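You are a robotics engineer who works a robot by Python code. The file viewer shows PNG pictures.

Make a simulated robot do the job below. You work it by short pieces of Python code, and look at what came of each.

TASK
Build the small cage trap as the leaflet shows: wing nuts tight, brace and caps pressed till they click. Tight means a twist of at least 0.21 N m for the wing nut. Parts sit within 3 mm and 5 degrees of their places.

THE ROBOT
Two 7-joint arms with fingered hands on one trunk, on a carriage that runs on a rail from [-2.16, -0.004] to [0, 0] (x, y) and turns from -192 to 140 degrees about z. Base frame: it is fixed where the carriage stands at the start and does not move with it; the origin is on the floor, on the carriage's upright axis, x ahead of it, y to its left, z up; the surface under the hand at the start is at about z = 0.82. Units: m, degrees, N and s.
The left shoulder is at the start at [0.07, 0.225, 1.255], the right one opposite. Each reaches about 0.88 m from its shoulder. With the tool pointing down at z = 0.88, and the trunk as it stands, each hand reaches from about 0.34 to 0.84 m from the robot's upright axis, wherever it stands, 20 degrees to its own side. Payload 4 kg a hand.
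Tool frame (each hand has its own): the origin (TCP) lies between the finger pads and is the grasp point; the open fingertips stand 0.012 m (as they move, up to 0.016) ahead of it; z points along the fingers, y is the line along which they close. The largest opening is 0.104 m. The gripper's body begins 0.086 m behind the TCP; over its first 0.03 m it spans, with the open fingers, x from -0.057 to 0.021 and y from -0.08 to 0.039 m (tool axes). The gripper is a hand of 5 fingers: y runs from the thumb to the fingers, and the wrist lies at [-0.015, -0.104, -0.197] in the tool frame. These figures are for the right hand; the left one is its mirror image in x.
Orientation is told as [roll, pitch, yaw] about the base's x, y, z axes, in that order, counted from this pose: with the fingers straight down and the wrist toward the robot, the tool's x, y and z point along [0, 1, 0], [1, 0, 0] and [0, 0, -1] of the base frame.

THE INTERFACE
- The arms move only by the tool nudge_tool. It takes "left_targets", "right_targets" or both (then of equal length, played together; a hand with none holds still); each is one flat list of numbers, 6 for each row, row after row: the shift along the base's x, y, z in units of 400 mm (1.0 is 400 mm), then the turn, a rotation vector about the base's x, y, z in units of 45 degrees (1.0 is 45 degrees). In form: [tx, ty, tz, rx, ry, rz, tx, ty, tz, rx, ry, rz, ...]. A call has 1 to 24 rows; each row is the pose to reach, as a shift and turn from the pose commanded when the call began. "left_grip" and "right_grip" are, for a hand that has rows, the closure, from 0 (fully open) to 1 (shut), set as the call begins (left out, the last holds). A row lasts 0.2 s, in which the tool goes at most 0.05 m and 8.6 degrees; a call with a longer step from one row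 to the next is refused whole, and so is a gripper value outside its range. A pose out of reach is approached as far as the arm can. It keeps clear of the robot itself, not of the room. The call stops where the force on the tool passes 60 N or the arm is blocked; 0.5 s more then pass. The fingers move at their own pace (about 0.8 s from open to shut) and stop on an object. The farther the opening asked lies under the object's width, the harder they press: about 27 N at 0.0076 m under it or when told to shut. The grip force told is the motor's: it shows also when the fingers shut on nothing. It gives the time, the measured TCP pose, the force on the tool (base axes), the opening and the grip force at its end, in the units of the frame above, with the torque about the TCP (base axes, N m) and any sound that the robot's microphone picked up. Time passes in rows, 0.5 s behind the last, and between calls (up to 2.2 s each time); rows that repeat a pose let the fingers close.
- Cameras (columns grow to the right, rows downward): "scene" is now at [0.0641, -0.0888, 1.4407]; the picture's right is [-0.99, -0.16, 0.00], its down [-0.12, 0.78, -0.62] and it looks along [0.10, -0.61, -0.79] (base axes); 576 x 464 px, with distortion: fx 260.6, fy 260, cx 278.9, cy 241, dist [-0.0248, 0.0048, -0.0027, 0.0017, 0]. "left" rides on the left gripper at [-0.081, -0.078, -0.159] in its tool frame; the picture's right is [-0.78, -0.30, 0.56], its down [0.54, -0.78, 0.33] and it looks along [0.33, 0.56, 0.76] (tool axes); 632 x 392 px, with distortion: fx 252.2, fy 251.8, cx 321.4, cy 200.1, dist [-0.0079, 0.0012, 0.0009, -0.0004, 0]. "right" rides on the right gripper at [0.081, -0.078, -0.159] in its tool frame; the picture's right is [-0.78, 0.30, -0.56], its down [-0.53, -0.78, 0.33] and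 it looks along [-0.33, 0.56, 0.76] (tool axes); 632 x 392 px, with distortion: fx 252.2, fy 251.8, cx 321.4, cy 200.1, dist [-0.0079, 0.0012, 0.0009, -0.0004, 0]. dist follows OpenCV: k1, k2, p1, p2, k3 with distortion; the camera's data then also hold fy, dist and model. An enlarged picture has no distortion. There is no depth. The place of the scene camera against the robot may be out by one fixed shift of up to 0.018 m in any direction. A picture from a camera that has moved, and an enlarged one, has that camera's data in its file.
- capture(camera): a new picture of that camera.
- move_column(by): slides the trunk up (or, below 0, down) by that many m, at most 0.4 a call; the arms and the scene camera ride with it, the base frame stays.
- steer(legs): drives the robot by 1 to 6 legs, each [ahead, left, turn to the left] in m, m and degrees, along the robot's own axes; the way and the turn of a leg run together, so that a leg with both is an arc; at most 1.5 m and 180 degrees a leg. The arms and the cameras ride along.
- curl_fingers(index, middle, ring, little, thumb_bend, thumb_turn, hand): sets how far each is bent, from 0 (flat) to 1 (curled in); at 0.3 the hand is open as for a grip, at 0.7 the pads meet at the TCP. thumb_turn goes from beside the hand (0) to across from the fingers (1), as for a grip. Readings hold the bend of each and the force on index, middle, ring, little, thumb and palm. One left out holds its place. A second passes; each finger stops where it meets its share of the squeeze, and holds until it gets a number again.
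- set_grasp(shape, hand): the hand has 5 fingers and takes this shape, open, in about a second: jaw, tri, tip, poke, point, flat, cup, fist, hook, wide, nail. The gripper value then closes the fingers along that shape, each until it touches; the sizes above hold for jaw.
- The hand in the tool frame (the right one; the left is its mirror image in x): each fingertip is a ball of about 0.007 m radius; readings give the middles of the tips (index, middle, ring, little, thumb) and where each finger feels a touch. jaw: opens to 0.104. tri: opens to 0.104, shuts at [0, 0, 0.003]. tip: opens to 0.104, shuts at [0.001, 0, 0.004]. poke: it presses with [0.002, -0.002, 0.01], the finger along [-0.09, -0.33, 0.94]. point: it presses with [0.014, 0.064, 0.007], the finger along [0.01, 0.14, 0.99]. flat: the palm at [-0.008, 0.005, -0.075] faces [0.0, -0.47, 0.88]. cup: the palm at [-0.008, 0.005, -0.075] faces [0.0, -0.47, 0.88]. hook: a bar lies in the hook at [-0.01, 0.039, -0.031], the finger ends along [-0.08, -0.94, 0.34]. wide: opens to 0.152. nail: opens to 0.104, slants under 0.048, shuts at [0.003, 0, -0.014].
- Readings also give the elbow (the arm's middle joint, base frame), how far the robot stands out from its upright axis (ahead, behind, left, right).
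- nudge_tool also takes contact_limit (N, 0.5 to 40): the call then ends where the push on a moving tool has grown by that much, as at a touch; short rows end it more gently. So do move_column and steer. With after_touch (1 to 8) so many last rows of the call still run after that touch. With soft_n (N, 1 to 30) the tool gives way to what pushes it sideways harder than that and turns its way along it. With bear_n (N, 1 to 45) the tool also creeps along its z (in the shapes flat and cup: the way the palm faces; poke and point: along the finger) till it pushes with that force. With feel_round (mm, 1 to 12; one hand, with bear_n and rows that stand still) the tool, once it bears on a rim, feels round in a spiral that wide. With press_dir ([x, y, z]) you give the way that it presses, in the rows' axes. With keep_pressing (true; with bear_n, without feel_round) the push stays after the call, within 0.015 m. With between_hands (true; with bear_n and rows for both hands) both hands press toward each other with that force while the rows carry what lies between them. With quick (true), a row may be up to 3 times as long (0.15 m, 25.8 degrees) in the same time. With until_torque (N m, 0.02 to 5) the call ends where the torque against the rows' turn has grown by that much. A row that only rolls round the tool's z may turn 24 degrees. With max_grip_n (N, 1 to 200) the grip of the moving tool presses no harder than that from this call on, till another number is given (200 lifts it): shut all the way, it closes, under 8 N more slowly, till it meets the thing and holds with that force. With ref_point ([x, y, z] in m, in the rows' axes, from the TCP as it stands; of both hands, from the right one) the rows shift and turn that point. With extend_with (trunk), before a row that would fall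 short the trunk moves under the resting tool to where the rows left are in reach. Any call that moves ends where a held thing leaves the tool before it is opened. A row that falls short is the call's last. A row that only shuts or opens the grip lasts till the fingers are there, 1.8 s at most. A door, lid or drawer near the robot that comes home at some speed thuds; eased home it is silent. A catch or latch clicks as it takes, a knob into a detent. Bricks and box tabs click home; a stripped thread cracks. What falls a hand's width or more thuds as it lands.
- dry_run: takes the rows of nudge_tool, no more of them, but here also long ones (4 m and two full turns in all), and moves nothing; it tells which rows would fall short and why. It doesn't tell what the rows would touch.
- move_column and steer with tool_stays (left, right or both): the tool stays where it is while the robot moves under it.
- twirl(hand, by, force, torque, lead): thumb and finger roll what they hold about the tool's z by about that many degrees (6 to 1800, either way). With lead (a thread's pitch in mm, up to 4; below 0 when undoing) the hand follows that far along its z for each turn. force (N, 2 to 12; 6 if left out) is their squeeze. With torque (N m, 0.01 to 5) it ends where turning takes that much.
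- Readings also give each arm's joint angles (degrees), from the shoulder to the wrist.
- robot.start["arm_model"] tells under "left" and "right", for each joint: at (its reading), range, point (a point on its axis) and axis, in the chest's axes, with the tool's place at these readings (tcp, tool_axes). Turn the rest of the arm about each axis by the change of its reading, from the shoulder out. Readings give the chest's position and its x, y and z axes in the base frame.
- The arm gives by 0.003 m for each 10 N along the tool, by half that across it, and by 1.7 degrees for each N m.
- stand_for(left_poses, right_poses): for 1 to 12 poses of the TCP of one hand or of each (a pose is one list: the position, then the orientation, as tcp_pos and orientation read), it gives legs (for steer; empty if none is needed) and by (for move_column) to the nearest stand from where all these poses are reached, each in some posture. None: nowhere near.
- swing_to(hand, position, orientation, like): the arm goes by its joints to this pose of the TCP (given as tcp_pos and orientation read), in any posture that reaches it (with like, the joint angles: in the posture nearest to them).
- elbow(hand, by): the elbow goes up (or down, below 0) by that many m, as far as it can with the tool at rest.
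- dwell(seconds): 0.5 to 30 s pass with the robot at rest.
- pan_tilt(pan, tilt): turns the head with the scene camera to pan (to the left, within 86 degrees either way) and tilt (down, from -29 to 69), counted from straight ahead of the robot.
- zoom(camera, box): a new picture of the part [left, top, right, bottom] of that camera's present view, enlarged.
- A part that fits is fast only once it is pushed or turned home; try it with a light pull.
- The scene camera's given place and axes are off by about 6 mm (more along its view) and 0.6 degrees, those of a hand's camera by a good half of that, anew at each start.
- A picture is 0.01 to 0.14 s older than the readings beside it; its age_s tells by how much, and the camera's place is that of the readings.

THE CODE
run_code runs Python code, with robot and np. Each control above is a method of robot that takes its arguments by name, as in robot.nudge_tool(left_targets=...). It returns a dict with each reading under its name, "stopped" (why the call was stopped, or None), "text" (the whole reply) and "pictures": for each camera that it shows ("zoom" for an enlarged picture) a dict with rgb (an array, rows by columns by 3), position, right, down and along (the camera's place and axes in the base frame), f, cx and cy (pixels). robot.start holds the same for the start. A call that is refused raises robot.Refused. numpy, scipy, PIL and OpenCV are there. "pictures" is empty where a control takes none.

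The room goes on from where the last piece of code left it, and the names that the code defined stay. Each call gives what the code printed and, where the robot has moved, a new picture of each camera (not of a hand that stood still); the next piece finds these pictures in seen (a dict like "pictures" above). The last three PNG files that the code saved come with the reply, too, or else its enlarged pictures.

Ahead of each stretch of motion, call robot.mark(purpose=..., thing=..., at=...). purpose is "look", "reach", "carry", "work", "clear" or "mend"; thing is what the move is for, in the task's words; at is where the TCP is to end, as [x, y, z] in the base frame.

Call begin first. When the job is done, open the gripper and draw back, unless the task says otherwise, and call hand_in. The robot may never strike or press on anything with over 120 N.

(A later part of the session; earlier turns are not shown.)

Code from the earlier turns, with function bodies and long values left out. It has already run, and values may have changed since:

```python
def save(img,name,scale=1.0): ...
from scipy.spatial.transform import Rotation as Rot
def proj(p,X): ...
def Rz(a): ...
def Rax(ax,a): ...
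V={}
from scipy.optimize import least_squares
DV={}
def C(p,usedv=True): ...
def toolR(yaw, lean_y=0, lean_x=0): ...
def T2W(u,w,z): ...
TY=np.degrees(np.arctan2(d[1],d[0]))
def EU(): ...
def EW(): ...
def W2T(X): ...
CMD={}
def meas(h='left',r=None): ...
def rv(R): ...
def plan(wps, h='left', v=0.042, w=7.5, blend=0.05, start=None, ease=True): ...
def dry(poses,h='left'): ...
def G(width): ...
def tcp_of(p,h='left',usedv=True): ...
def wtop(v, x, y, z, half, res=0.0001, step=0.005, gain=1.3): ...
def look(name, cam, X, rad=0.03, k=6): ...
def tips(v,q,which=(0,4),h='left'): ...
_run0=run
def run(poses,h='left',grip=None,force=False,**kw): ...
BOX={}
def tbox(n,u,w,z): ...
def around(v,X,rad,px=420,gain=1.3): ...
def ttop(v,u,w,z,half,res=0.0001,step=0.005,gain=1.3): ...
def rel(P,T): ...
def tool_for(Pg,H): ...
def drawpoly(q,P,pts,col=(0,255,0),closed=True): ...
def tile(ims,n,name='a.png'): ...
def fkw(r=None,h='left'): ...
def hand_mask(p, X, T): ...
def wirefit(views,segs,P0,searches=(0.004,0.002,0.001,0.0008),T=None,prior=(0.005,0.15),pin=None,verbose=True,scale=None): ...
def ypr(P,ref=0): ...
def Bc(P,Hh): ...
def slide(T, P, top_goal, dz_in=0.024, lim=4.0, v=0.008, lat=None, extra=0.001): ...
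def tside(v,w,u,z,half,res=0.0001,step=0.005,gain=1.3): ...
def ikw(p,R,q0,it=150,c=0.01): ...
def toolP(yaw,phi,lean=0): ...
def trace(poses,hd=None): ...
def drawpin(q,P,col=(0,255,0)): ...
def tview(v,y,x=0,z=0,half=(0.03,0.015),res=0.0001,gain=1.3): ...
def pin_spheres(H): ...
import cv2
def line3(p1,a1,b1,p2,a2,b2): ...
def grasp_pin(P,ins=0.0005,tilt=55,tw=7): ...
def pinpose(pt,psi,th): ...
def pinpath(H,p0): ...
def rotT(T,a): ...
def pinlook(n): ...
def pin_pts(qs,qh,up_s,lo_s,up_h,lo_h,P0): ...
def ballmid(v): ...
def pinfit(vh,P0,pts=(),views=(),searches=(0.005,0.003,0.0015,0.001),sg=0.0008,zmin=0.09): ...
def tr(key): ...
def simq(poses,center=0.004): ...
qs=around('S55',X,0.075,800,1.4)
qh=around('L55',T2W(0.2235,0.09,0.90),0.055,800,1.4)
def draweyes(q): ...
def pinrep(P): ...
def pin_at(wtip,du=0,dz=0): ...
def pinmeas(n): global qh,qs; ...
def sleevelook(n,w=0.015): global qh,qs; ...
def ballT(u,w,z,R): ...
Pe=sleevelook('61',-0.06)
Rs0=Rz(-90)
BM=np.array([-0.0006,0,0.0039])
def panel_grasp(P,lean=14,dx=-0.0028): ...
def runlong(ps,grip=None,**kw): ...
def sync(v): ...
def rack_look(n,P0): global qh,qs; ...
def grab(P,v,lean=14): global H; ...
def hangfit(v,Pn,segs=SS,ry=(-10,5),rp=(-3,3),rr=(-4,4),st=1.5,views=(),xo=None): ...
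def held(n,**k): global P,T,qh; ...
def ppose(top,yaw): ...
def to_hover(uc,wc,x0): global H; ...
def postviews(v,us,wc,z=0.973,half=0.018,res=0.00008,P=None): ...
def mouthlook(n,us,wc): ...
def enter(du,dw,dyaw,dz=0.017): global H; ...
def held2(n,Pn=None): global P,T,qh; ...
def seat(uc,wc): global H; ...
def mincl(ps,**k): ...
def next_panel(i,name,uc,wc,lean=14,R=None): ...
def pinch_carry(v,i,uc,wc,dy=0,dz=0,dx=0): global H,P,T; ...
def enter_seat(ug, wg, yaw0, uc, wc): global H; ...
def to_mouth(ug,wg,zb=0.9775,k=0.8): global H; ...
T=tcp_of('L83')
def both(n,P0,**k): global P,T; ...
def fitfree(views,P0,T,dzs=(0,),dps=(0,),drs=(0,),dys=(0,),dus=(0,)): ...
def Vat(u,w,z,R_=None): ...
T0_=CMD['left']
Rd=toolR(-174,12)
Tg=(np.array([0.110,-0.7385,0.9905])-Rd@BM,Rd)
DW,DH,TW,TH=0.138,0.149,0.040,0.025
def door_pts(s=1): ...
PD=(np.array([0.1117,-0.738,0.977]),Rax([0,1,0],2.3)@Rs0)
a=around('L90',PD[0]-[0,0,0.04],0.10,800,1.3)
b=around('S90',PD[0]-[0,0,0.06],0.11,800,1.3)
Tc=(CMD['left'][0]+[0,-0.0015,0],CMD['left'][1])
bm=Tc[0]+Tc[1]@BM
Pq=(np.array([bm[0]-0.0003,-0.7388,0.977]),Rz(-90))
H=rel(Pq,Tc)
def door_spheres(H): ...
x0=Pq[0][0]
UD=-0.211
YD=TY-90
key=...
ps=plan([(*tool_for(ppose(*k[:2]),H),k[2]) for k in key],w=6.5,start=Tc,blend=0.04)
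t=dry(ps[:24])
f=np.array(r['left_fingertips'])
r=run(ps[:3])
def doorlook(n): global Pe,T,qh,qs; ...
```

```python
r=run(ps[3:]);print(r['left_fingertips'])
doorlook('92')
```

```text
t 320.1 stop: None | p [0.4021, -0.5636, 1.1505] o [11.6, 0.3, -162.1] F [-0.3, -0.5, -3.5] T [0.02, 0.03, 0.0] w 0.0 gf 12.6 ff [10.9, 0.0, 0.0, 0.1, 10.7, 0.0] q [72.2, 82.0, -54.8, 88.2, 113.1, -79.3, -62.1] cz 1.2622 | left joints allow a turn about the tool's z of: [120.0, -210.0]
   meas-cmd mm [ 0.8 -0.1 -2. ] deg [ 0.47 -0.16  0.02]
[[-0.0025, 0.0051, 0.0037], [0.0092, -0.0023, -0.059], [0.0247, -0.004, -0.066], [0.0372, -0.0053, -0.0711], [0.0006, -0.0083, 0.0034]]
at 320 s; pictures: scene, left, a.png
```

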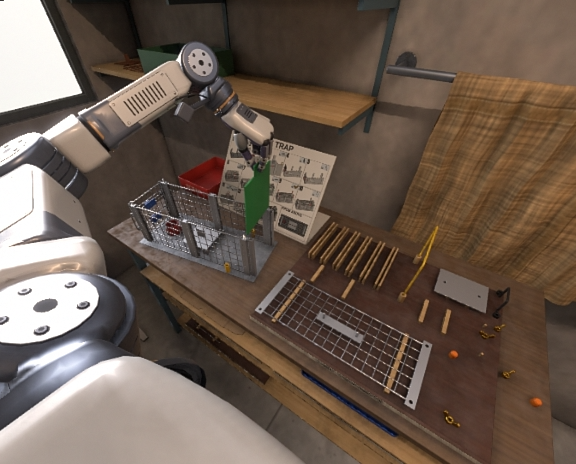

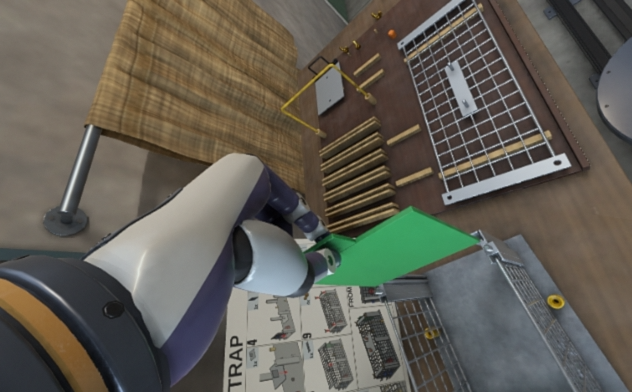

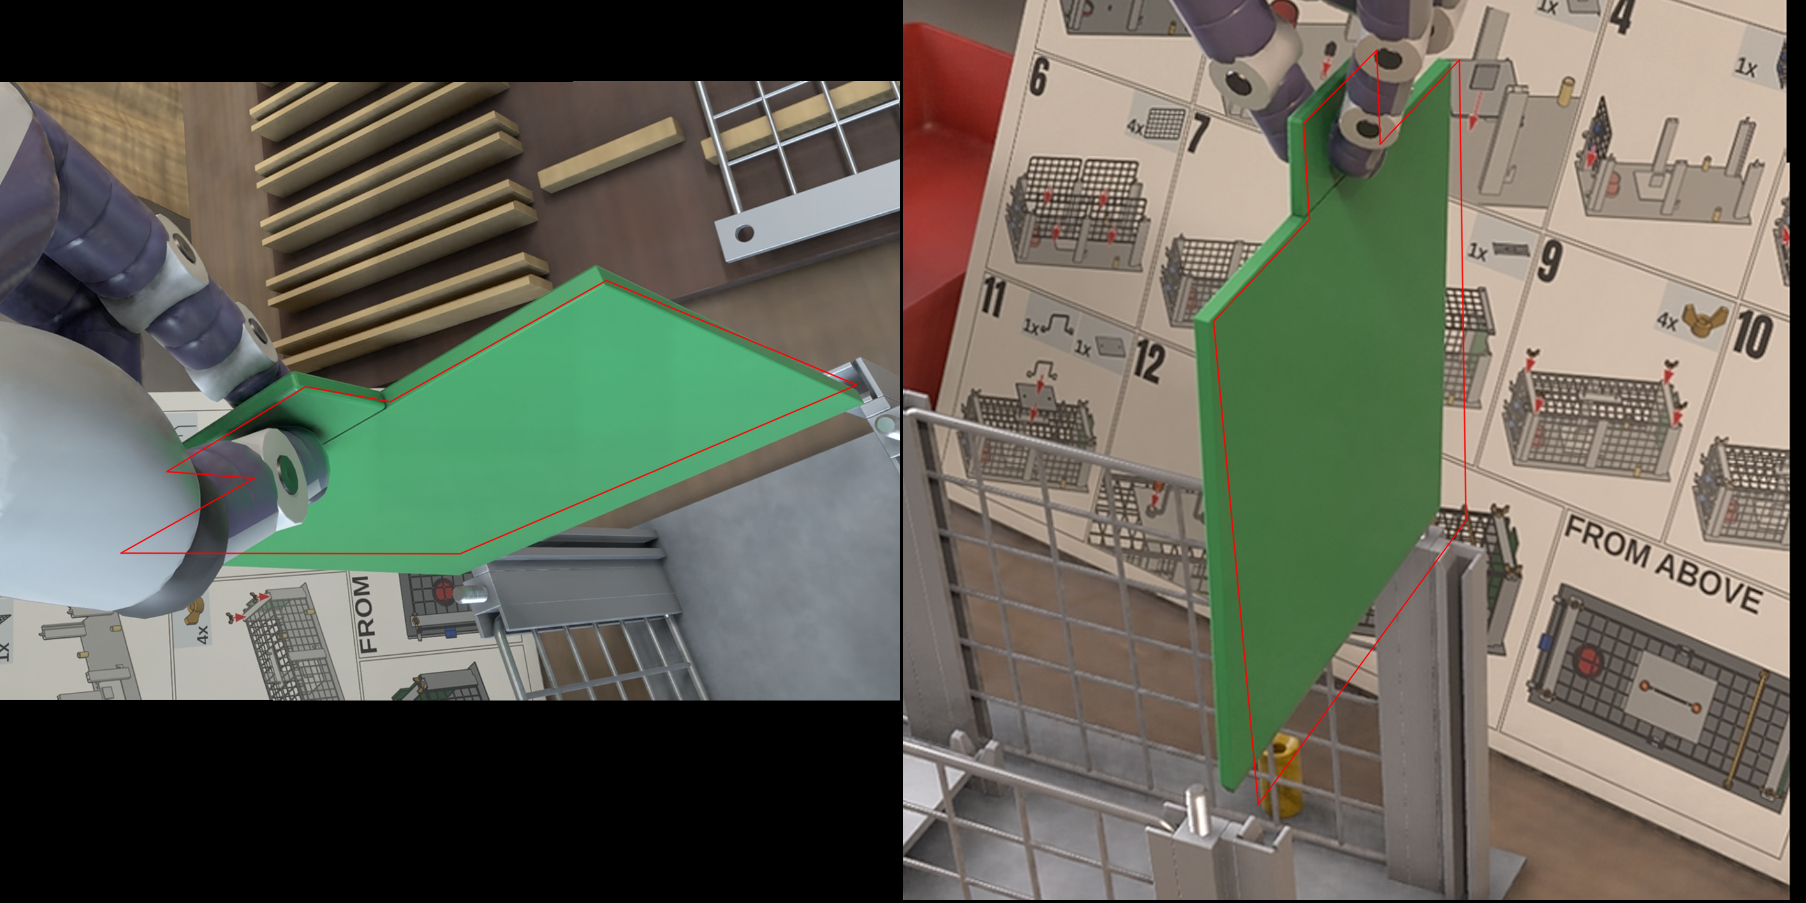

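```python
def edgefit(views,edges,P0,score,searches=(0.008,0.003,0.001),prior=(0.01,0.2),dims=None,T=None,verbose=True,minc=12):
    # edges(dims): list of (candidates [(a,b),..], inward point); the outermost candidate is the silhouette
    P=P0;ps_=[C(v) for v in views];dm=np.zeros(0) if dims is None else np.zeros(len(dims))
    for se in searches:
        L=[]
        for p in ps_:
            o=p['position']
            for ei,(cands,inn) in enumerate(edges(dm)):
                I=P[0]+P[1]@np.array(inn);best=None
                for ci,(a,b) in enumerate(cands):
                    A,B=P[0]+P[1]@np.array(a),P[0]+P[1]@np.array(b);n=np.cross(B-A,(A+B)/2-o);n/=np.linalg.norm(n)
                    dI=n@(I-o)/np.linalg.norm(I-o)
                    if best is None or abs(dI)>best[0]:best=(abs(dI),ci,A,B,-n*np.sign(dI))
                _,ci,A,B,n=best;ns=max(2,int(np.linalg.norm(B-A)/0.008))
                for t in (np.arange(ns)+0.5)/ns:
                    M=A+(B-A)*t
                    if T is not None and hand_mask(p,M,T):continue
                    s=np.arange(-se-0.001,se+0.001,0.0001);X=M+np.outer(np.linspace(-.002,.002,5),(B-A)/np.linalg.norm(B-A))[:,None,:]+s[None,:,None]*n-o;z=X@p['along']
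                    u=(X@p['right']/z*p['f']+p['cx']).astype(np.float32);v=(X@p['down']/z*p['f']+p['cy']).astype(np.float32)
                    if u.min()<2 or v.min()<2 or u.max()>p['rgb'].shape[1]-3 or v.max()>p['rgb'].shape[0]-3:continue
                    im=cv2.remap(p['rgb'],u,v,cv2.INTER_LINEAR).astype(np.float32)
                    if (im.sum(2)==0).any():continue
                    g=score(np.median(im,0));k=8;cs=np.r_[0,np.cumsum(g)];i=np.arange(k,len(g)-k);d=(cs[i]-cs[i-k]-cs[i+k]+cs[i])/k;j=d.argmax()
                    if d[j]<minc:continue
                    Y=M+n*(s[i[j]]-0.00005);L.append((ei,ci,o,(Y-o)/np.linalg.norm(Y-o)))
        def raw(x):
            R=Rot.from_rotvec(x[3:6]).as_matrix()@P0[1];t=P0[0]+x[:3];E=edges(x[6:]);out=[]
            ab=np.array([E[ei][0][ci] for ei,ci,_,_ in L],float);o=np.array([l[2] for l in L]);d=np.array([l[3] for l in L])
            n=np.cross((ab[:,1]-ab[:,0])@R.T,d);n/=np.linalg.norm(n,axis=1)[:,None];return ((t+ab[:,0]@R.T-o)*n).sum(1)
        x=np.r_[P[0]-P0[0],rv(P[1]@P0[1].T),dm]
        for it in range(5):
            e=raw(x);w_=1/(1+(e/(se*(1 if it<2 else 0.3)))**2)
            s_=least_squares(lambda x:np.r_[raw(x)*w_/0.0003,x[:3]/prior[0],x[3:6]/prior[1],x[6:]/(np.array(dims) if dims is not None else 1)],x);x=s_.x
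        P=(P0[0]+x[:3],Rot.from_rotvec(x[3:6]).as_matrix()@P0[1]);dm=x[6:]
    e=raw(x);sd=np.sqrt(np.diag(np.linalg.inv(s_.jac.T@s_.jac)))
    if verbose:print('edgefit n',len(e),'inl',(np.abs(e)<0.0004).sum(),'med',np.round(np.median(np.abs(e))*1000,2),'sd',np.round(np.r_[sd[:3]*1000,np.degrees(sd[3:6])],2),'dims mm',np.round(dm*1000,2))
    return P
def door_edges(dm):
    w,h,t=(DW/2+dm[0]/2,DH+dm[1],0.0018+dm[2]/2) if len(dm) else (DW/2,DH,0.0018);c=(0,0,-DH/2)
    two_=lambda a,b:[((a[0],s*t,a[1]),(b[0],s*t,b[1])) for s in(1,-1)]
    return [(two_((w,-0.004),(w,-h+0.005)),c),(two_((-w,-0.004),(-w,-h+0.005)),c),(two_((-w+0.005,-h),(w-0.005,-h)),c),(two_((-w+0.003,0),(-0.024,0)),c),(two_((0.04,0),(w-0.003,0)),c)]
green=lambda im:100*(im[:,1]-(im[:,0]+im[:,2])/2)/(im.sum(1)/3+10)
def doorrep(P):print('top',np.round(np.array(W2T(P[0]))*1000,1),'ypr',ypr(P,YD),'corners',[np.round(np.array(W2T(P[0]+P[1]@np.array([s*DW/2,0,-DH])))*1000,1) for s in(1,-1)])
P=edgefit(['L92','S92'],door_edges,Pe,green,dims=(0.002,0.002,0.0005),T=T);doorrep(P)
P1=edgefit(['L92'],door_edges,P,green,searches=(0.002,0.001),T=T);doorrep(P1)
a=dict(qh,rgb=qh['rgb'].copy());b=dict(qs,rgb=qs['rgb'].copy());drawpoly(a,P,door_pts(1),(255,0,0),True);drawpoly(b,P,door_pts(-1),(255,0,0),True);tile([a['rgb'],b['rgb']],2,'a.png')
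tile([ttop(v,-0.207,s*0.066,0.973,0.018,0.00008) for v in('L92','S92') for s in(1,-1)],4,'b.png')
```

```text
edgefit n 99 inl 82 med 0.15 sd [0.15 0.23 0.48 0.12 0.07 0.06] dims mm [ 0.65 -2.7  -0.41]
top [-209.9    0.8 1135.7] ypr [0.57 0.47 2.07] corners [array([-203.8,  -66.9,  986.2]), array([-205.2,   71.1,  987.4])]
edgefit n 46 inl 46 med 0.04 sd [0.34 0.45 1.11 0.13 0.09 0.12] dims mm []
top [-209.4    1.5 1139.5] ypr [0.56 0.17 1.81] corners [array([-204.1,  -67. ,  990.3]), array([-205.4,   71. ,  990.7])]
at 320 s; pictures: a.png, b.png
```

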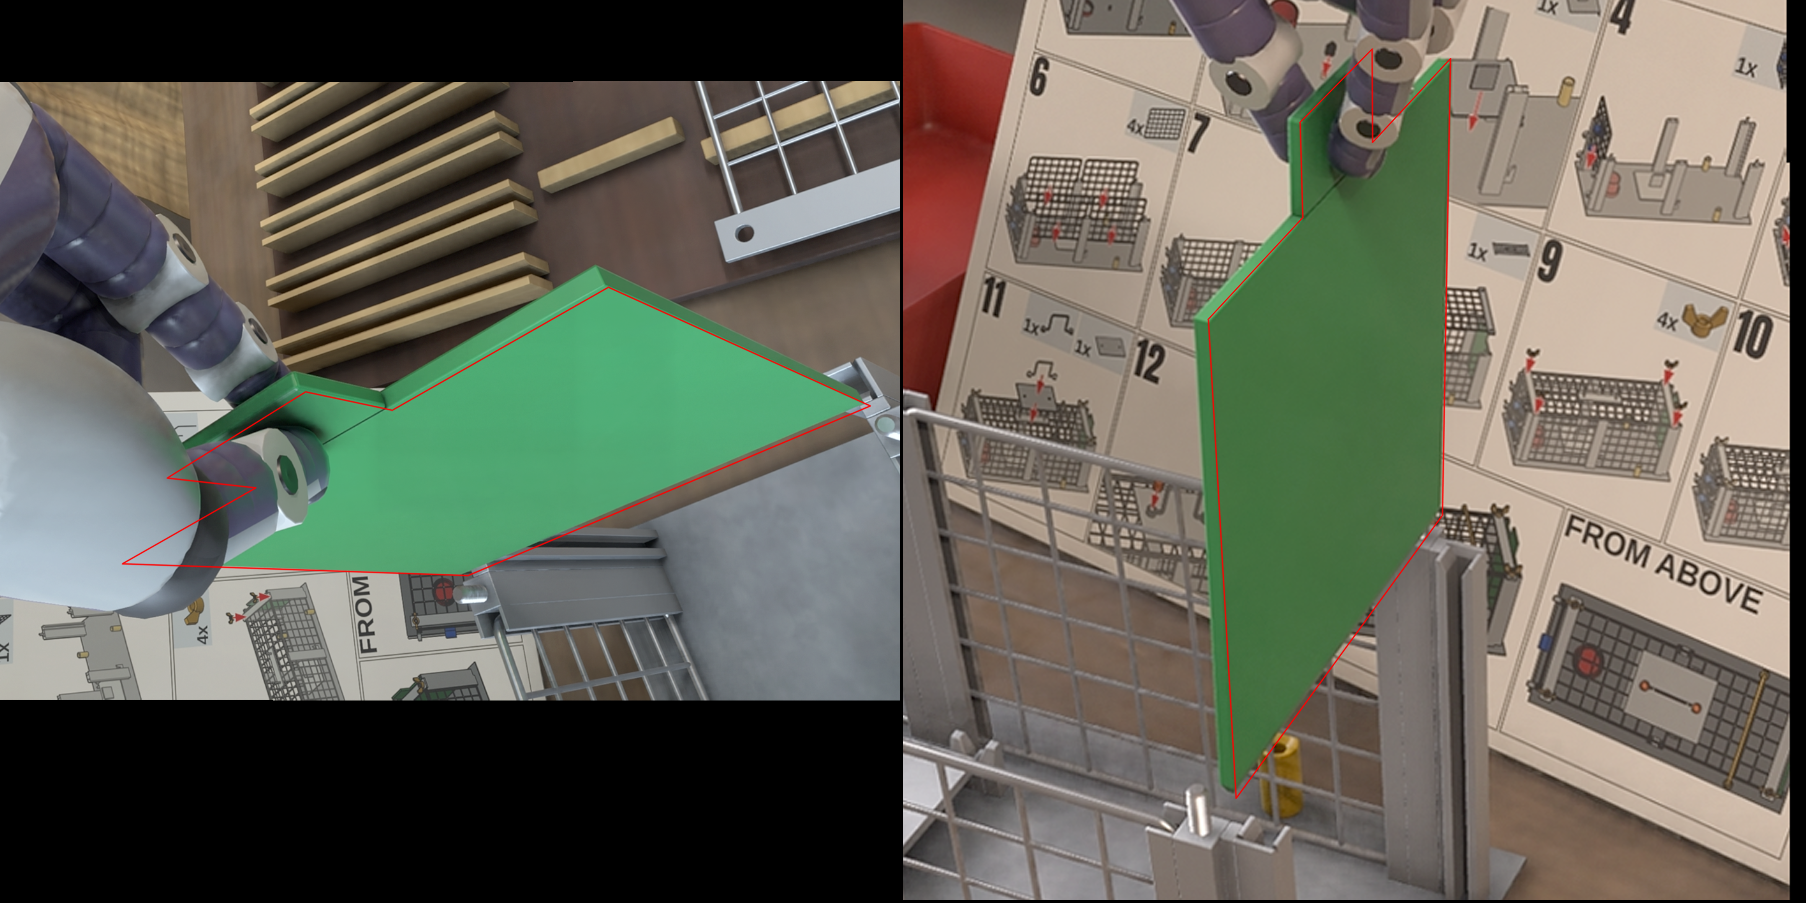

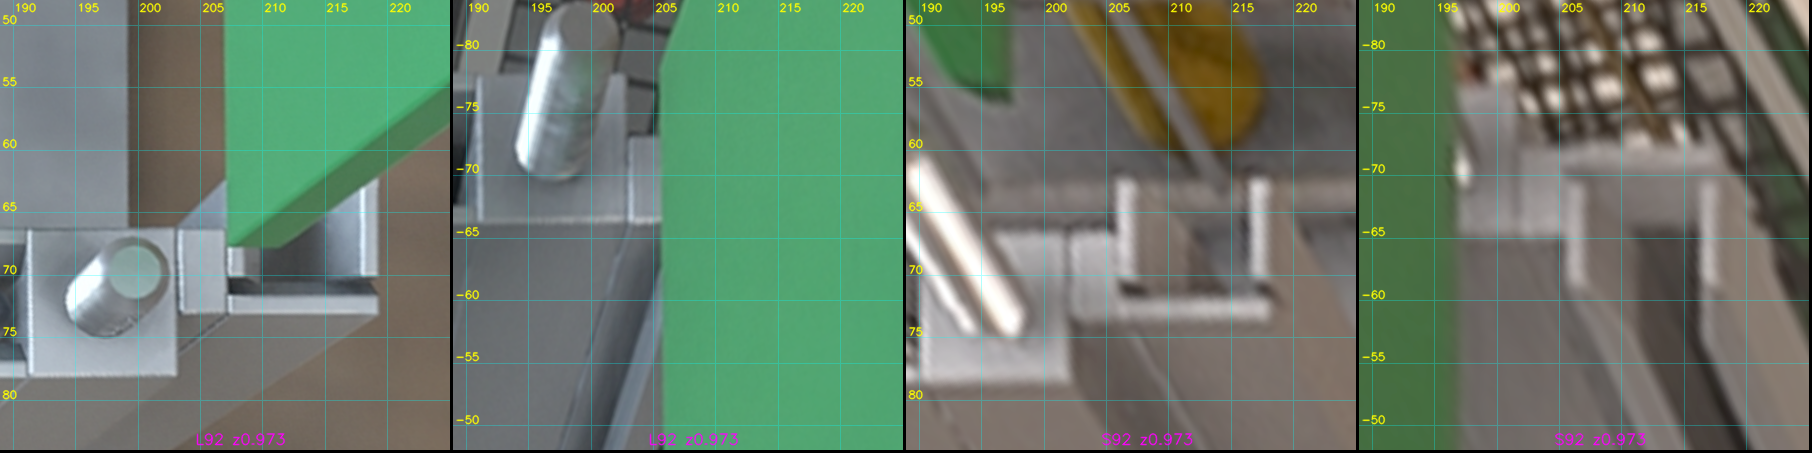

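```python
def reg(v,du,dw,dz=0):DV[v]=np.r_[du*EU()+dw*EW()+[0,0,dz],0,0,0]
reg('L92',0.002,-0.0001);reg('S92',0.0005,-0.0007);T=tcp_of('L92');print(T[0],fkw()[0],meas()[0],CMD['left'][0])
P=edgefit(['L92','S92'],door_edges,P,green,searches=(0.004,0.002,0.001),dims=(0.002,0.002,0.0005),T=T);doorrep(P)
print(rel(P,T)[0],H[0])
```

```text
[ 0.4022 -0.5626  1.1521] [ 0.4023 -0.5631  1.152 ] [ 0.4021 -0.5636  1.1505] [ 0.4013 -0.5635  1.1525]
edgefit n 100 inl 98 med 0.06 sd [0.1  0.2  0.34 0.1  0.06 0.05] dims mm [ 1.49 -1.84 -0.2 ]
top [-209.2   -0.8 1134.9] ypr [0.71 0.6  2.41] corners [array([-202.1,  -68.2,  985.3]), array([-203.8,   69.8,  986.8])]
[-0.0013 -0.0001  0.0173] [-0.0028  0.0003  0.0162]
at 320 s; pictures: none, as the robot has not moved
```

```python
DW,DH=0.139,0.147
H=rel(P,T);CMD['left']=(T[0],CMD['left'][1])
Tg=tool_for((T2W(-0.2112,0,0.977+DH),Rz(YD)),H)
r=run(plan([(Tg[0]+[0,0,0.007],Tg[1],0.005),(Tg[0],Tg[1],0.004)],blend=0.003,w=1))
doorlook('93')
tile([ttop(v,-0.207,s*0.066,0.973,0.018,0.00008) for v in('L93','S93') for s in(1,-1)],4,'a.png')
P=edgefit(['L93','S93'],door_edges,Pe,green,T=T);doorrep(P)
```

```text
t 321.7 stop: None | p [0.4008, -0.5651, 1.1402] o [11.9, -2.1, -162.7] F [-0.5, -0.9, -2.5] T [-0.02, 0.01, 0.05] w 0.0 gf 11.7 ff [10.7, 0.1, 0.0, 0.1, 10.7, 0.0] q [69.9, 83.2, -55.2, 88.1, 116.5, -76.2, -65.1] cz 1.2622 | left joints allow a turn about the tool's z of: [120.0, -210.0]
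   meas-cmd mm [-0.  -3.3 -1. ] deg [ 0.21 -0.15  0.06]
edgefit n 102 inl 98 med 0.06 sd [0.09 0.14 0.14 0.09 0.05 0.04] dims mm []
top [-210.4   -1.5 1123.2] ypr [0.14 0.39 0.16] corners [array([-209.8,  -70.1,  975.8]), array([-210.2,   68.9,  976.7])]
at 322 s; pictures: scene, left, a.png
```

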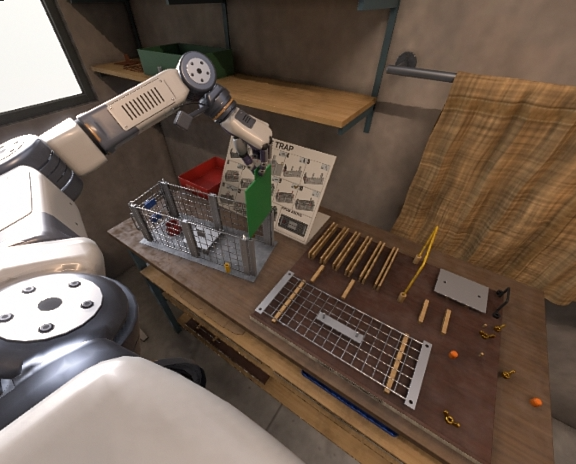

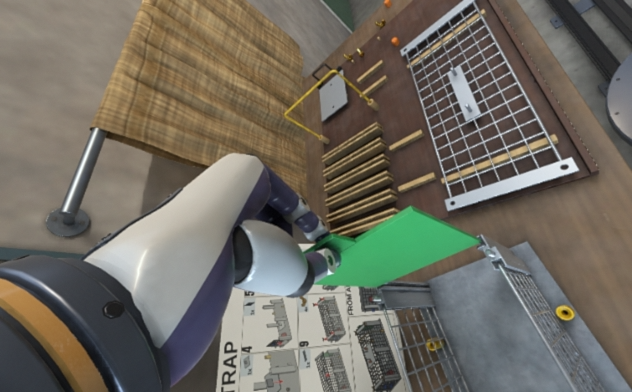

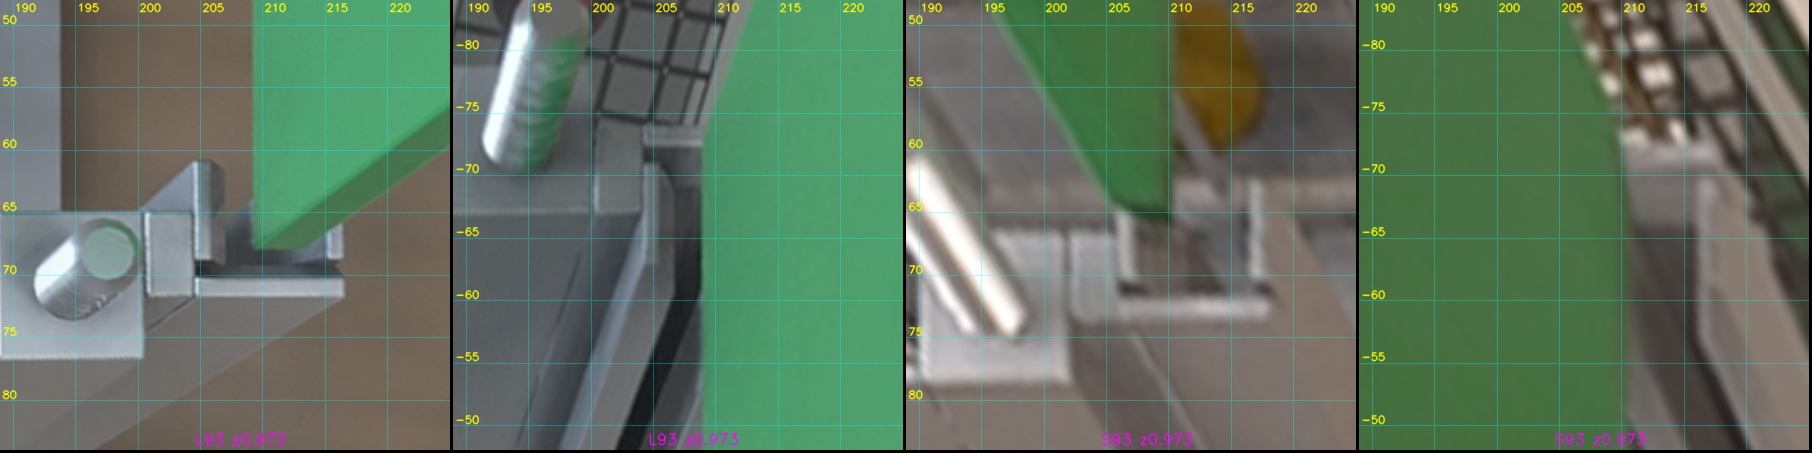

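```python
reg('L93',-0.0007,0.0012);reg('S93',0.0005,-0.0007);T=tcp_of('L93');print(T[0],fkw()[0],meas()[0],CMD['left'][0])
P=edgefit(['L93','S93'],door_edges,P,green,searches=(0.003,0.0015,0.001),dims=(0.001,0.001,0.0003),T=T);doorrep(P)
```

```text
[ 0.4005 -0.563   1.14  ] [ 0.401  -0.5633  1.1419] [ 0.4008 -0.5651  1.1402] [ 0.4008 -0.5618  1.1412]
edgefit n 100 inl 100 med 0.05 sd [0.11 0.18 0.27 0.09 0.05 0.04] dims mm [-0.07  0.12 -0.15]
top [-211.    -0.2 1124.6] ypr [0.16 0.35 0.22] corners [array([-210.2,  -68.7,  977.2]), array([-210.6,   70.2,  978.1])]
at 322 s; pictures: none, as the robot has not moved
```

```python
H=rel(P,T);CMD['left']=(T[0],CMD['left'][1]);R=CMD['left'][1]
a=T[0]-0.0010*EW()-0.0006*EU();e=T[0]-0.0003*EW()-0.0002*EU()+[0,0,0.823+DH-P[0][2]-0.001]
ps=plan([(a-[0,0,0.001],None,0.002),(a-[0,0,0.018],None,0.004),(e+[0,0,0.10],None,0.008),(e+[0,0,0.008],None,0.01),(e,None,0.005)],blend=0.003,ease=False)
r=runlong(ps,contact_limit=4);print(r['left_fingertips'])
doorlook('94');P=edgefit(['L94','S94'],lambda d:door_edges(d)[2:],Pe,green,T=T,prior=(0.003,0.01));doorrep(P)
```

```text
t 328.6 stop: None | p [0.4005, -0.5631, 0.9875] o [12.0, -2.2, -162.7] F [-0.4, 0.2, 1.2] T [-0.01, -0.03, 0.05] w 0.0 gf 12.1 ff [11.1, 0.0, 0.0, 0.0, 11.1, 0.0] q [52.8, 83.4, -62.6, 87.7, 121.8, -55.5, -79.6] cz 1.2622 | left joints allow a turn about the tool's z of: [120.0, -40.0]
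   meas-cmd mm [0.1 0.2 3.1] deg [ 0.08 -0.09  0.06]
[[-0.0025, 0.0051, 0.0037], [0.0092, -0.0023, -0.059], [0.0247, -0.004, -0.066], [0.0372, -0.0053, -0.0711], [0.0006, -0.0083, 0.0034]]
edgefit n 34 inl 34 med 0.04 sd [0.64 2.93 0.16 0.2  0.09 0.13] dims mm []
top [-210.7    1.2  972.6] ypr [ 0.19  0.12 -0.05] corners [array([-210.6,  -68. ,  825.4]), array([-211.1,   71. ,  825.7])]
at 329 s; pictures: scene, left, a.png
```

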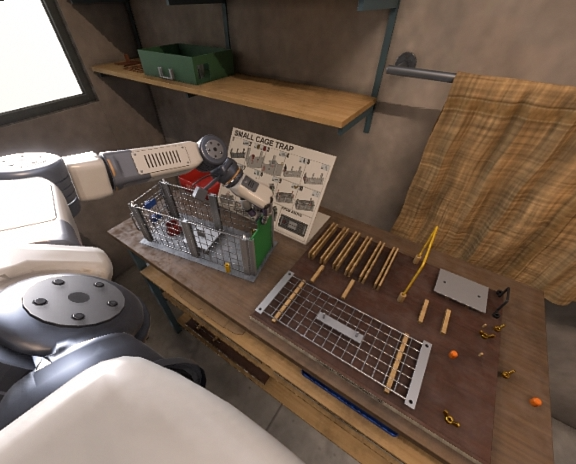

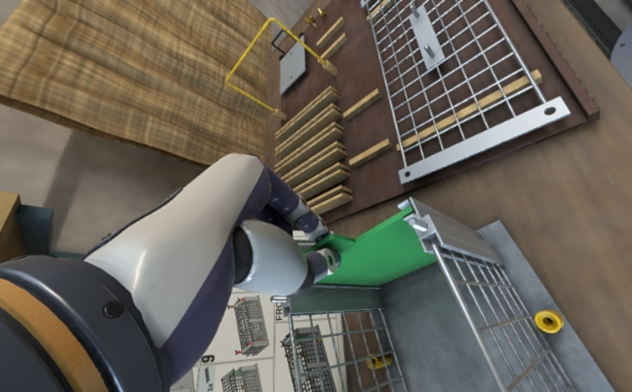

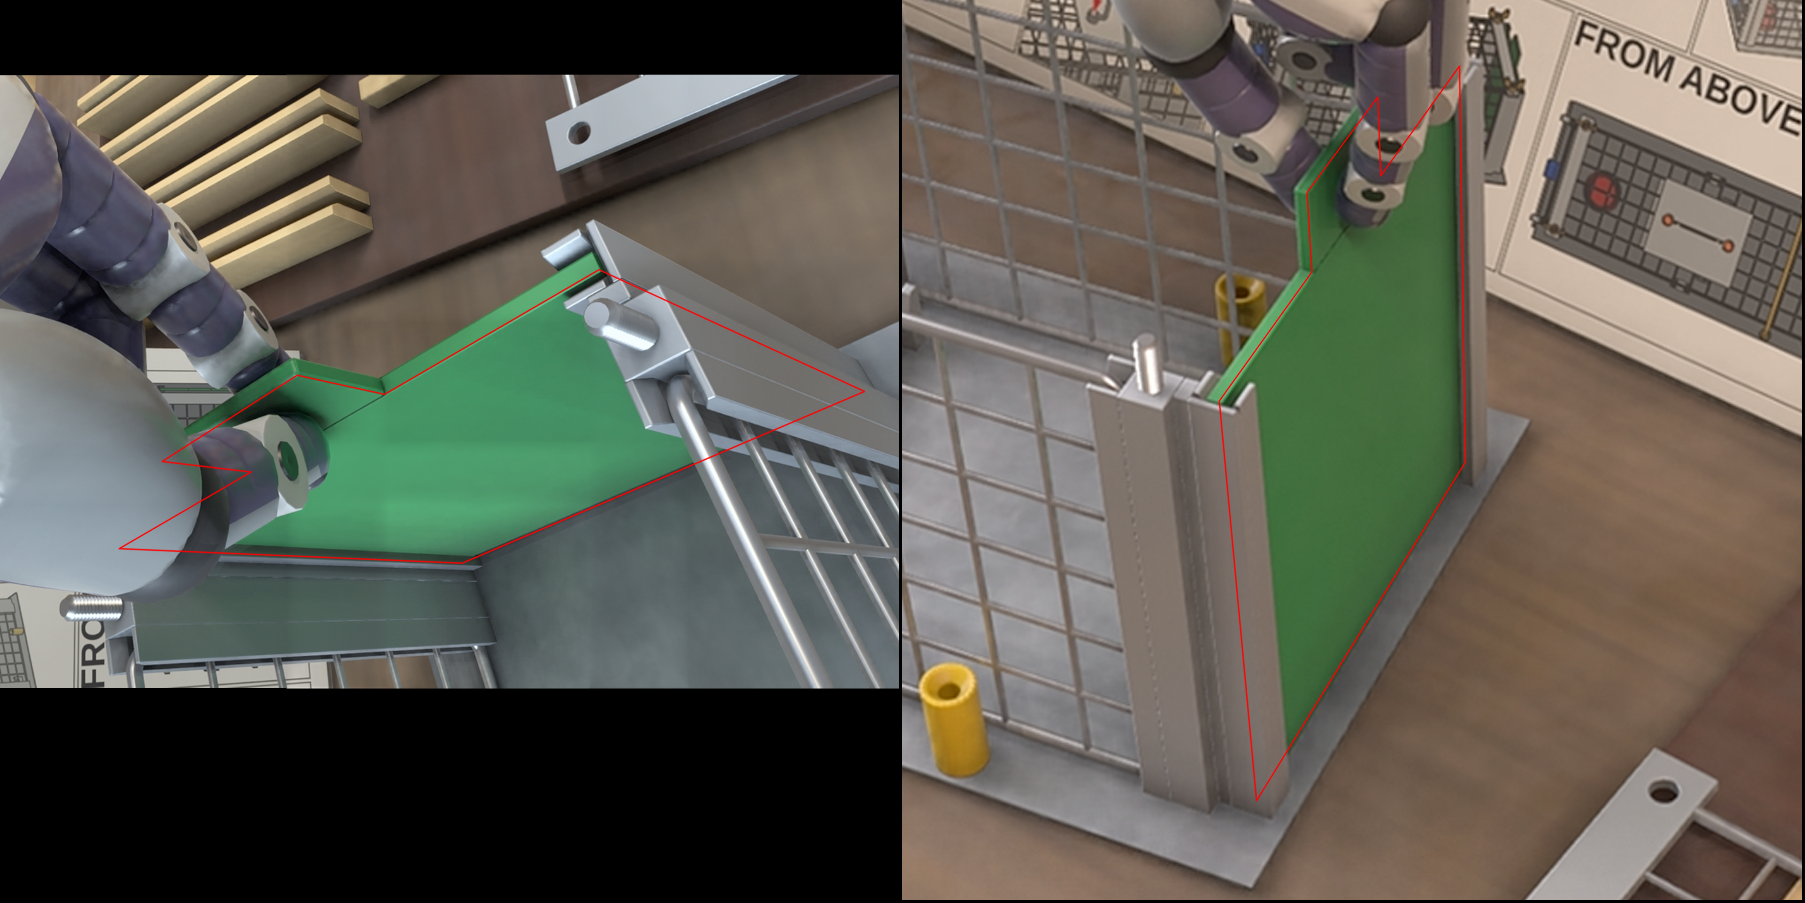

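```python
RX=[np.array([x,y,0.845]) for x in(-0.11,0.30) for y in(-0.56,-0.39)]
look('L95','left',RX,0.015,6);look('S95','scene',RX,0.015,6)
tile([wtop('S95',0.095,-0.476,0.845,(0.22,0.095),0.00026,0.02),wtop('L95',0.095,-0.476,0.845,(0.22,0.095),0.00026,0.02)],1,'a.png')
tile([around(v,np.array([0.094,-0.476,0.85]),0.075,800,1.3)['rgb'] for v in('S95','L95')],2,'b.png')
```

```text
at 329 s; pictures: a.png, b.png
```

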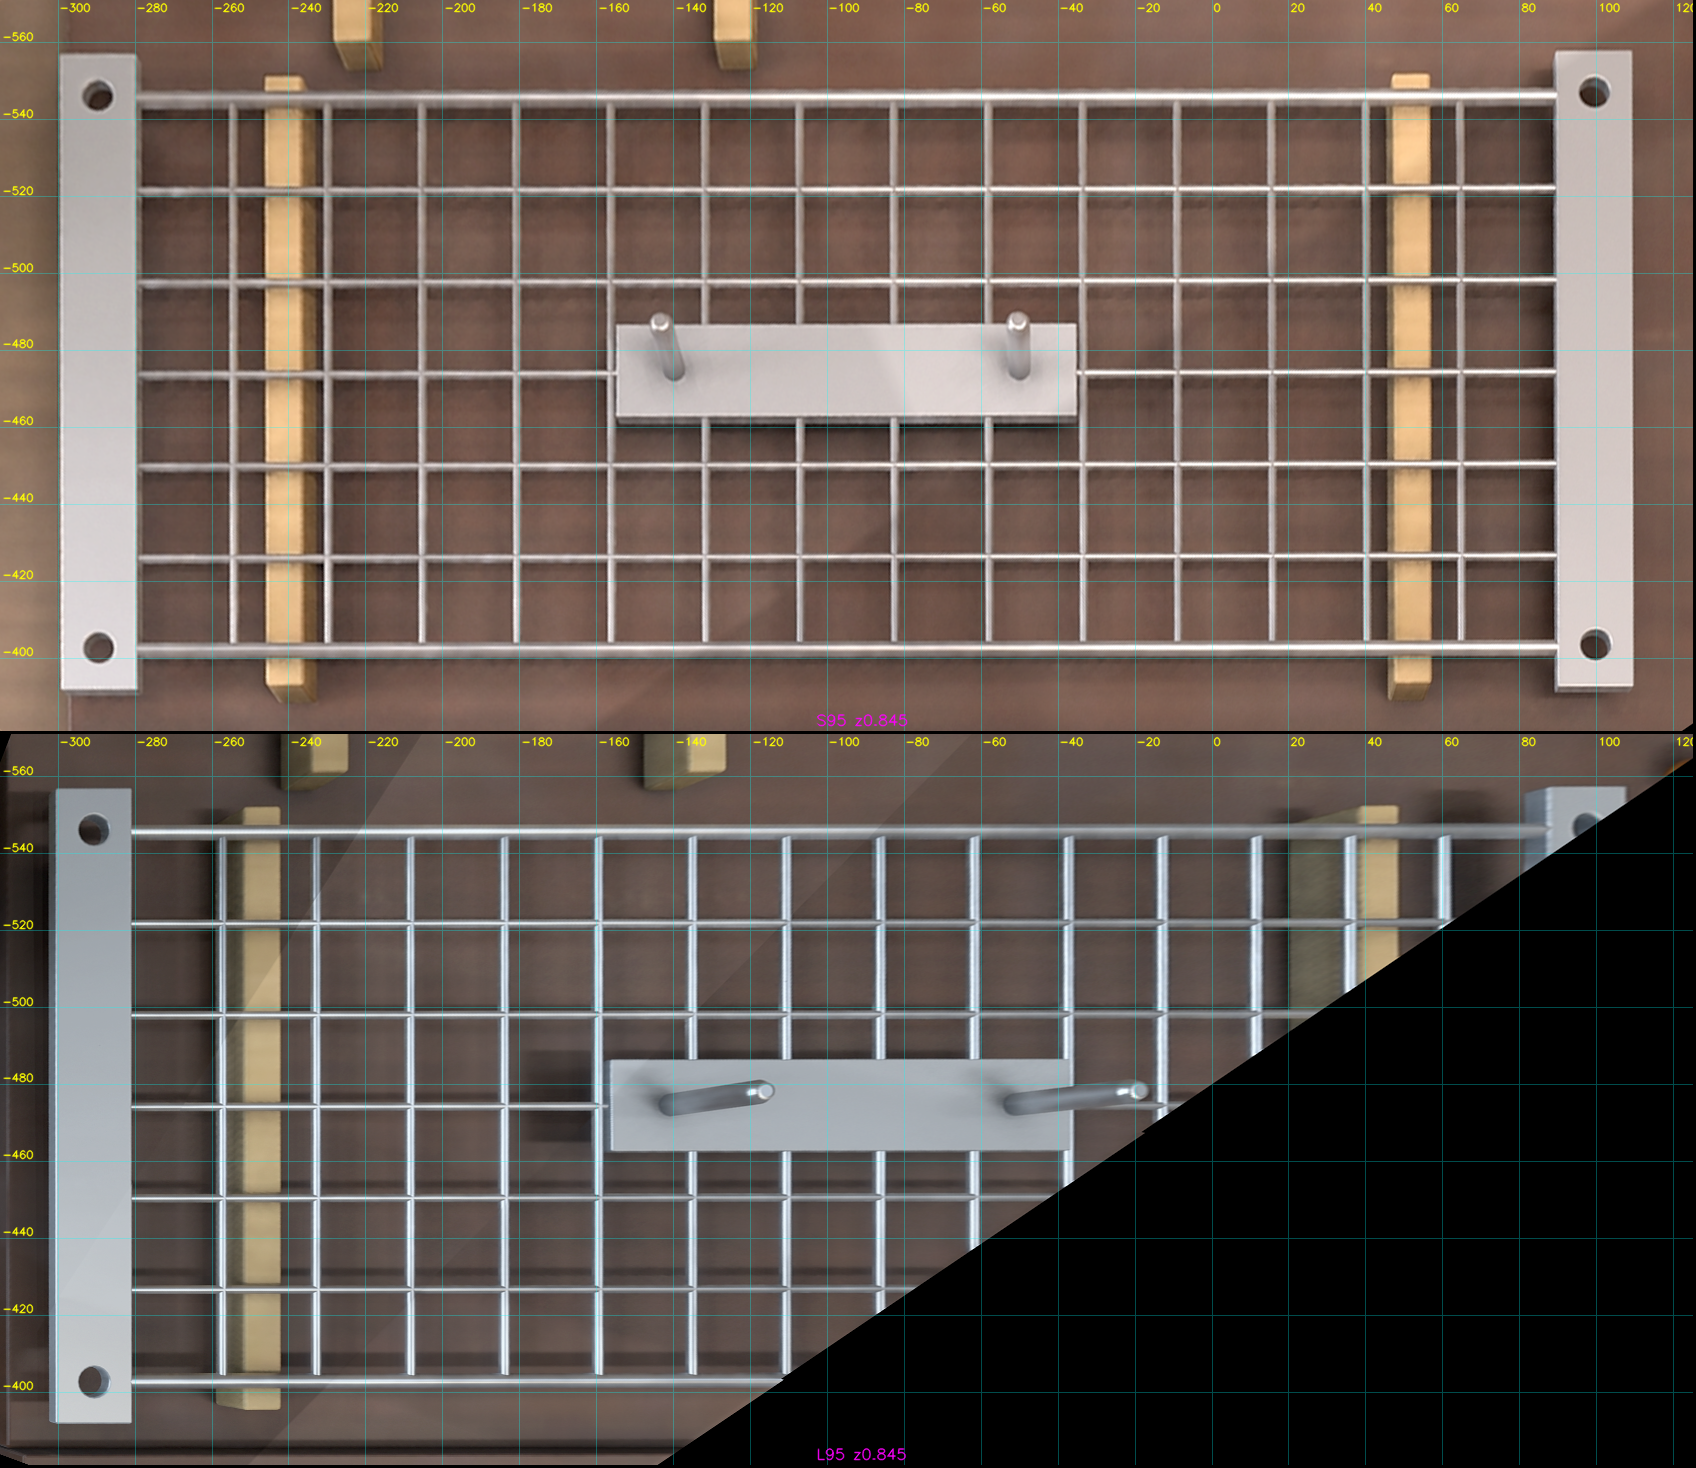

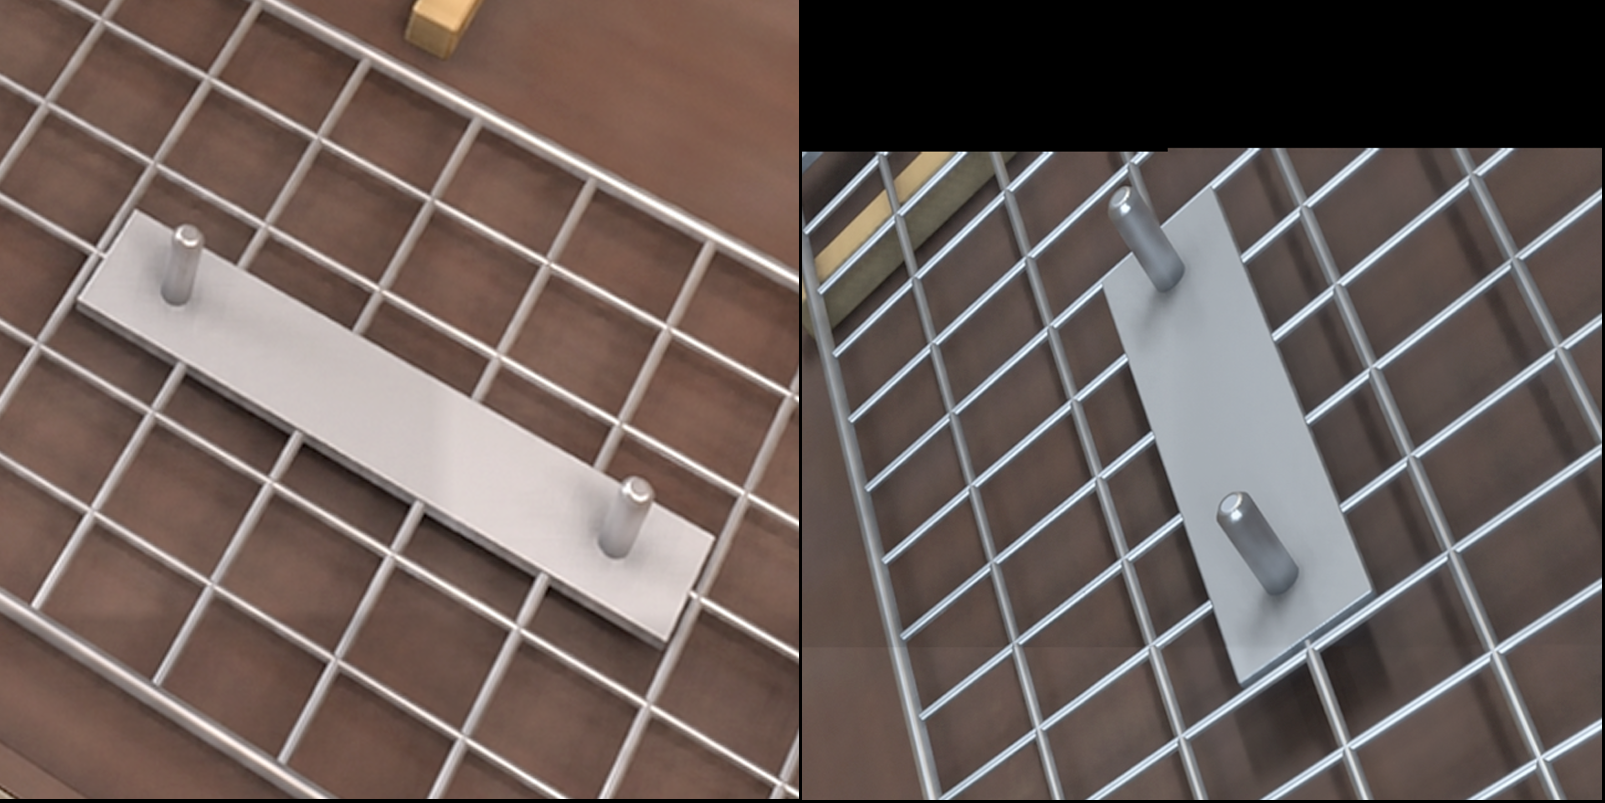

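```python
RP=0.0246
xs=np.array([(k+0.5)*RP for k in range(-7,7)]);ys=np.array([-0.072,-0.048,-0.024,0,0.024,0.048,0.072])
RFS=[]
for x in xs:
    for j in range(6):
        if abs(x)<0.062 and j in(2,3):continue
        RFS.append((np.array([x,ys[j]+0.005,0]),np.array([x,ys[j+1]-0.005,0]),0.001))
for j,y in enumerate(ys):
    for i in range(13):
        if j==3 and abs(xs[i]+RP/2)<0.062:continue
        RFS.append((np.array([xs[i]+0.004,y,0]),np.array([xs[i+1]-0.004,y,0]),0.002 if j in(0,6) else 0.001))
PR=wirefit(['S95','L95','L39m','S2','L2'],RFS,(np.array([0.095,-0.4747,0.843]),np.eye(3)),searches=(0.003,0.002,0.001,0.0008),scale=0.01);print(PR[0],ypr(PR))
for vs in(['S95'],['L95'],['S2'],['L2']):
    Q_=wirefit(vs,RFS,PR,searches=(0.003,0.002,0.001,0.0008));print(vs,Q_[0],ypr(Q_))
```

```text
wirefit n 578 inl 339 med mm 0.19 sd [0.02 0.03 0.03 0.04 0.02 0.01] ('scale', array([1.0007, 0.996 , 1.    ]))
[ 0.0958 -0.475   0.8429] [ 0.14 -0.03 -0.11]
wirefit n 158 inl 146 med mm 0.05 sd [0.03 0.1  0.16 0.07 0.06 0.03] 
['S95'] [ 0.095  -0.4745  0.8438] [0.1  0.03 0.29]
wirefit n 112 inl 98 med mm 0.02 sd [0.22 0.06 0.19 0.06 0.04 0.02] 
['L95'] [ 0.0952 -0.4748  0.8424] [ 0.02  0.13 -0.01]
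wirefit n 158 inl 146 med mm 0.09 sd [0.03 0.1  0.16 0.06 0.06 0.03] 
['S2'] [ 0.0957 -0.4752  0.8435] [ 0.15 -0.04  0.21]
wirefit n 77 inl 70 med mm 0.02 sd [0.06 0.04 0.47 0.54 0.12 0.03] 
['L2'] [ 0.0958 -0.4759  0.8429] [ 0.05 -0.05 -0.4 ]
at 329 s; pictures: none, as the robot has not moved
```

```python
tbox('doorp',(-0.2135,-0.209),(-0.07,0.07),(0.823,0.973));tbox('tabp',(-0.2135,-0.209),(-0.02,0.02),(0.972,0.998))
sync('L94');T0_=CMD['left'];Rr=toolR(-121+0.1)
Tg=(np.array([0.0955,-0.475,0.8445])-Rr@np.array([-0.0001,-0.0005,0]),Rr);pre=Tg[0]+[0,0,0.017]
ps=plan([(T0_[0]+[0,0,0.045],None,0.02),((0.22,-0.51,1.02),toolR(-135,4)),(pre+[0.01,0,0.06],Rr),(pre+[0,0,0.02],Rr,0.02),(pre,Rr,0.009)],blend=0.03)
assert mincl(ps[2:],top=5,skip=('roof',))>2
t=dry(ps[:24]+[Tg]);assert t.startswith('every'),t
robot.mark(purpose='clear',thing='door',at=[float(x) for x in T0_[0]+[0,0,0.045]])
r=run([T0_,T0_]+ps[:3],grip=G(0.03))
robot.mark(purpose='reach',thing='roof',at=[float(x) for x in Tg[0]])
r=run(ps[3:],grip=G(0.0697))
def rooflook(n,P0,se=(0.003,0.002,0.001,0.0008),rad=0.075):
    global T,qh
    look('L'+n,'left',[P0[0]+P0[1]@np.array([x,y,0]) for x in(-0.2,0.1) for y in(-0.075,0.075)],0.012,5);T=tcp_of('L'+n)
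    P=wirefit(['L'+n],RFS,P0,T=T,searches=se,prior=(0.004,0.03));f=np.array(V['L'+n]['rd']['left_fingertips'])
    print('roof',P[0],ypr(P),'tcp',T[0],fkw()[0],'balls in roof mm',[np.round(P[1].T@(T[0]+T[1]@f[k]-P[0])*1000,1) for k in(0,4)])
    qh=around('L'+n,P[0],rad,800,1.3);tips('L'+n,qh)
    for x in xs:
        for y in ys:
            u,v=proj(qh,P[0]+P[1]@np.array([x,y,0]))[0];cv2.circle(qh['rgb'],(int(u*16),int(v*16)),32,(0,255,0),-1,cv2.LINE_AA,4)
    save(qh['rgb'],'a.png');return P
P=rooflook('96',PR);print(r['left_fingertips'])
```

```text
clear mm: [(22.3, 'tabp', 'ttip', 0), (22.5, 'tray', 'itip', 13), (30.5, 'table', 'itip', 13), (47.3, 'doorp', 'ttip', 0), (59.2, 'postFN', 'ttip', 1)] | rows 14 ik err 0.0000 q_end [ 41.  54. -72. 120.  27. -57.  50.]
t 331.1 stop: None | p [0.3841, -0.5583, 1.0277] o [11.3, -1.8, -160.0] F [0.5, -0.7, 0.5] T [0.02, 0.0, 0.01] w 0.0318 gf 0.2 ff [0.1, 0.0, 0.0, 0.0, 0.0, 0.1] q [55.8, 85.2, -60.2, 93.4, 117.2, -57.2, -68.6] cz 1.2622 | left joints allow a turn about the tool's z of: [130.0, -40.0]
   meas-cmd mm [ 1.  -1.3 -4. ] deg [ 0.09 -0.46  0.04]
t 334.0 stop: None | p [0.0961, -0.4773, 0.8589] o [-0.1, 0.2, -121.1] F [-0.2, -0.1, -0.1] T [-0.03, -0.02, -0.03] w 0.0685 gf 0.1 ff [0.1, 0.0, 0.0, 0.1, 0.0, 0.1] q [44.6, 54.5, -76.6, 120.1, 27.3, -56.0, 51.7] cz 1.2614 | left joints allow a turn about the tool's z of: [220.0, -120.0]
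   meas-cmd mm [ 0.8 -1.8 -2.6] deg [ 0.22 -0.02 -0.2 ]
wirefit n 91 inl 81 med mm 0.1 sd [0.05 0.09 0.15 0.1  0.07 0.04] 
roof [ 0.0955 -0.4756  0.843 ] [-0.02  0.08  0.5 ] tcp [ 0.096  -0.4764  0.8605] [ 0.0957 -0.477   0.8592] balls in roof mm [array([-20.8, -36.5,  13.9]), array([22.8, 35.7, 14.6])]
[[0.0004, 0.0417, 0.0037], [0.0088, -0.003, -0.0474], [0.0252, -0.007, -0.0562], [0.0367, -0.0082, -0.0614], [0.0004, -0.0427, 0.0028]]
at 334 s; pictures: scene, left, a.png
```

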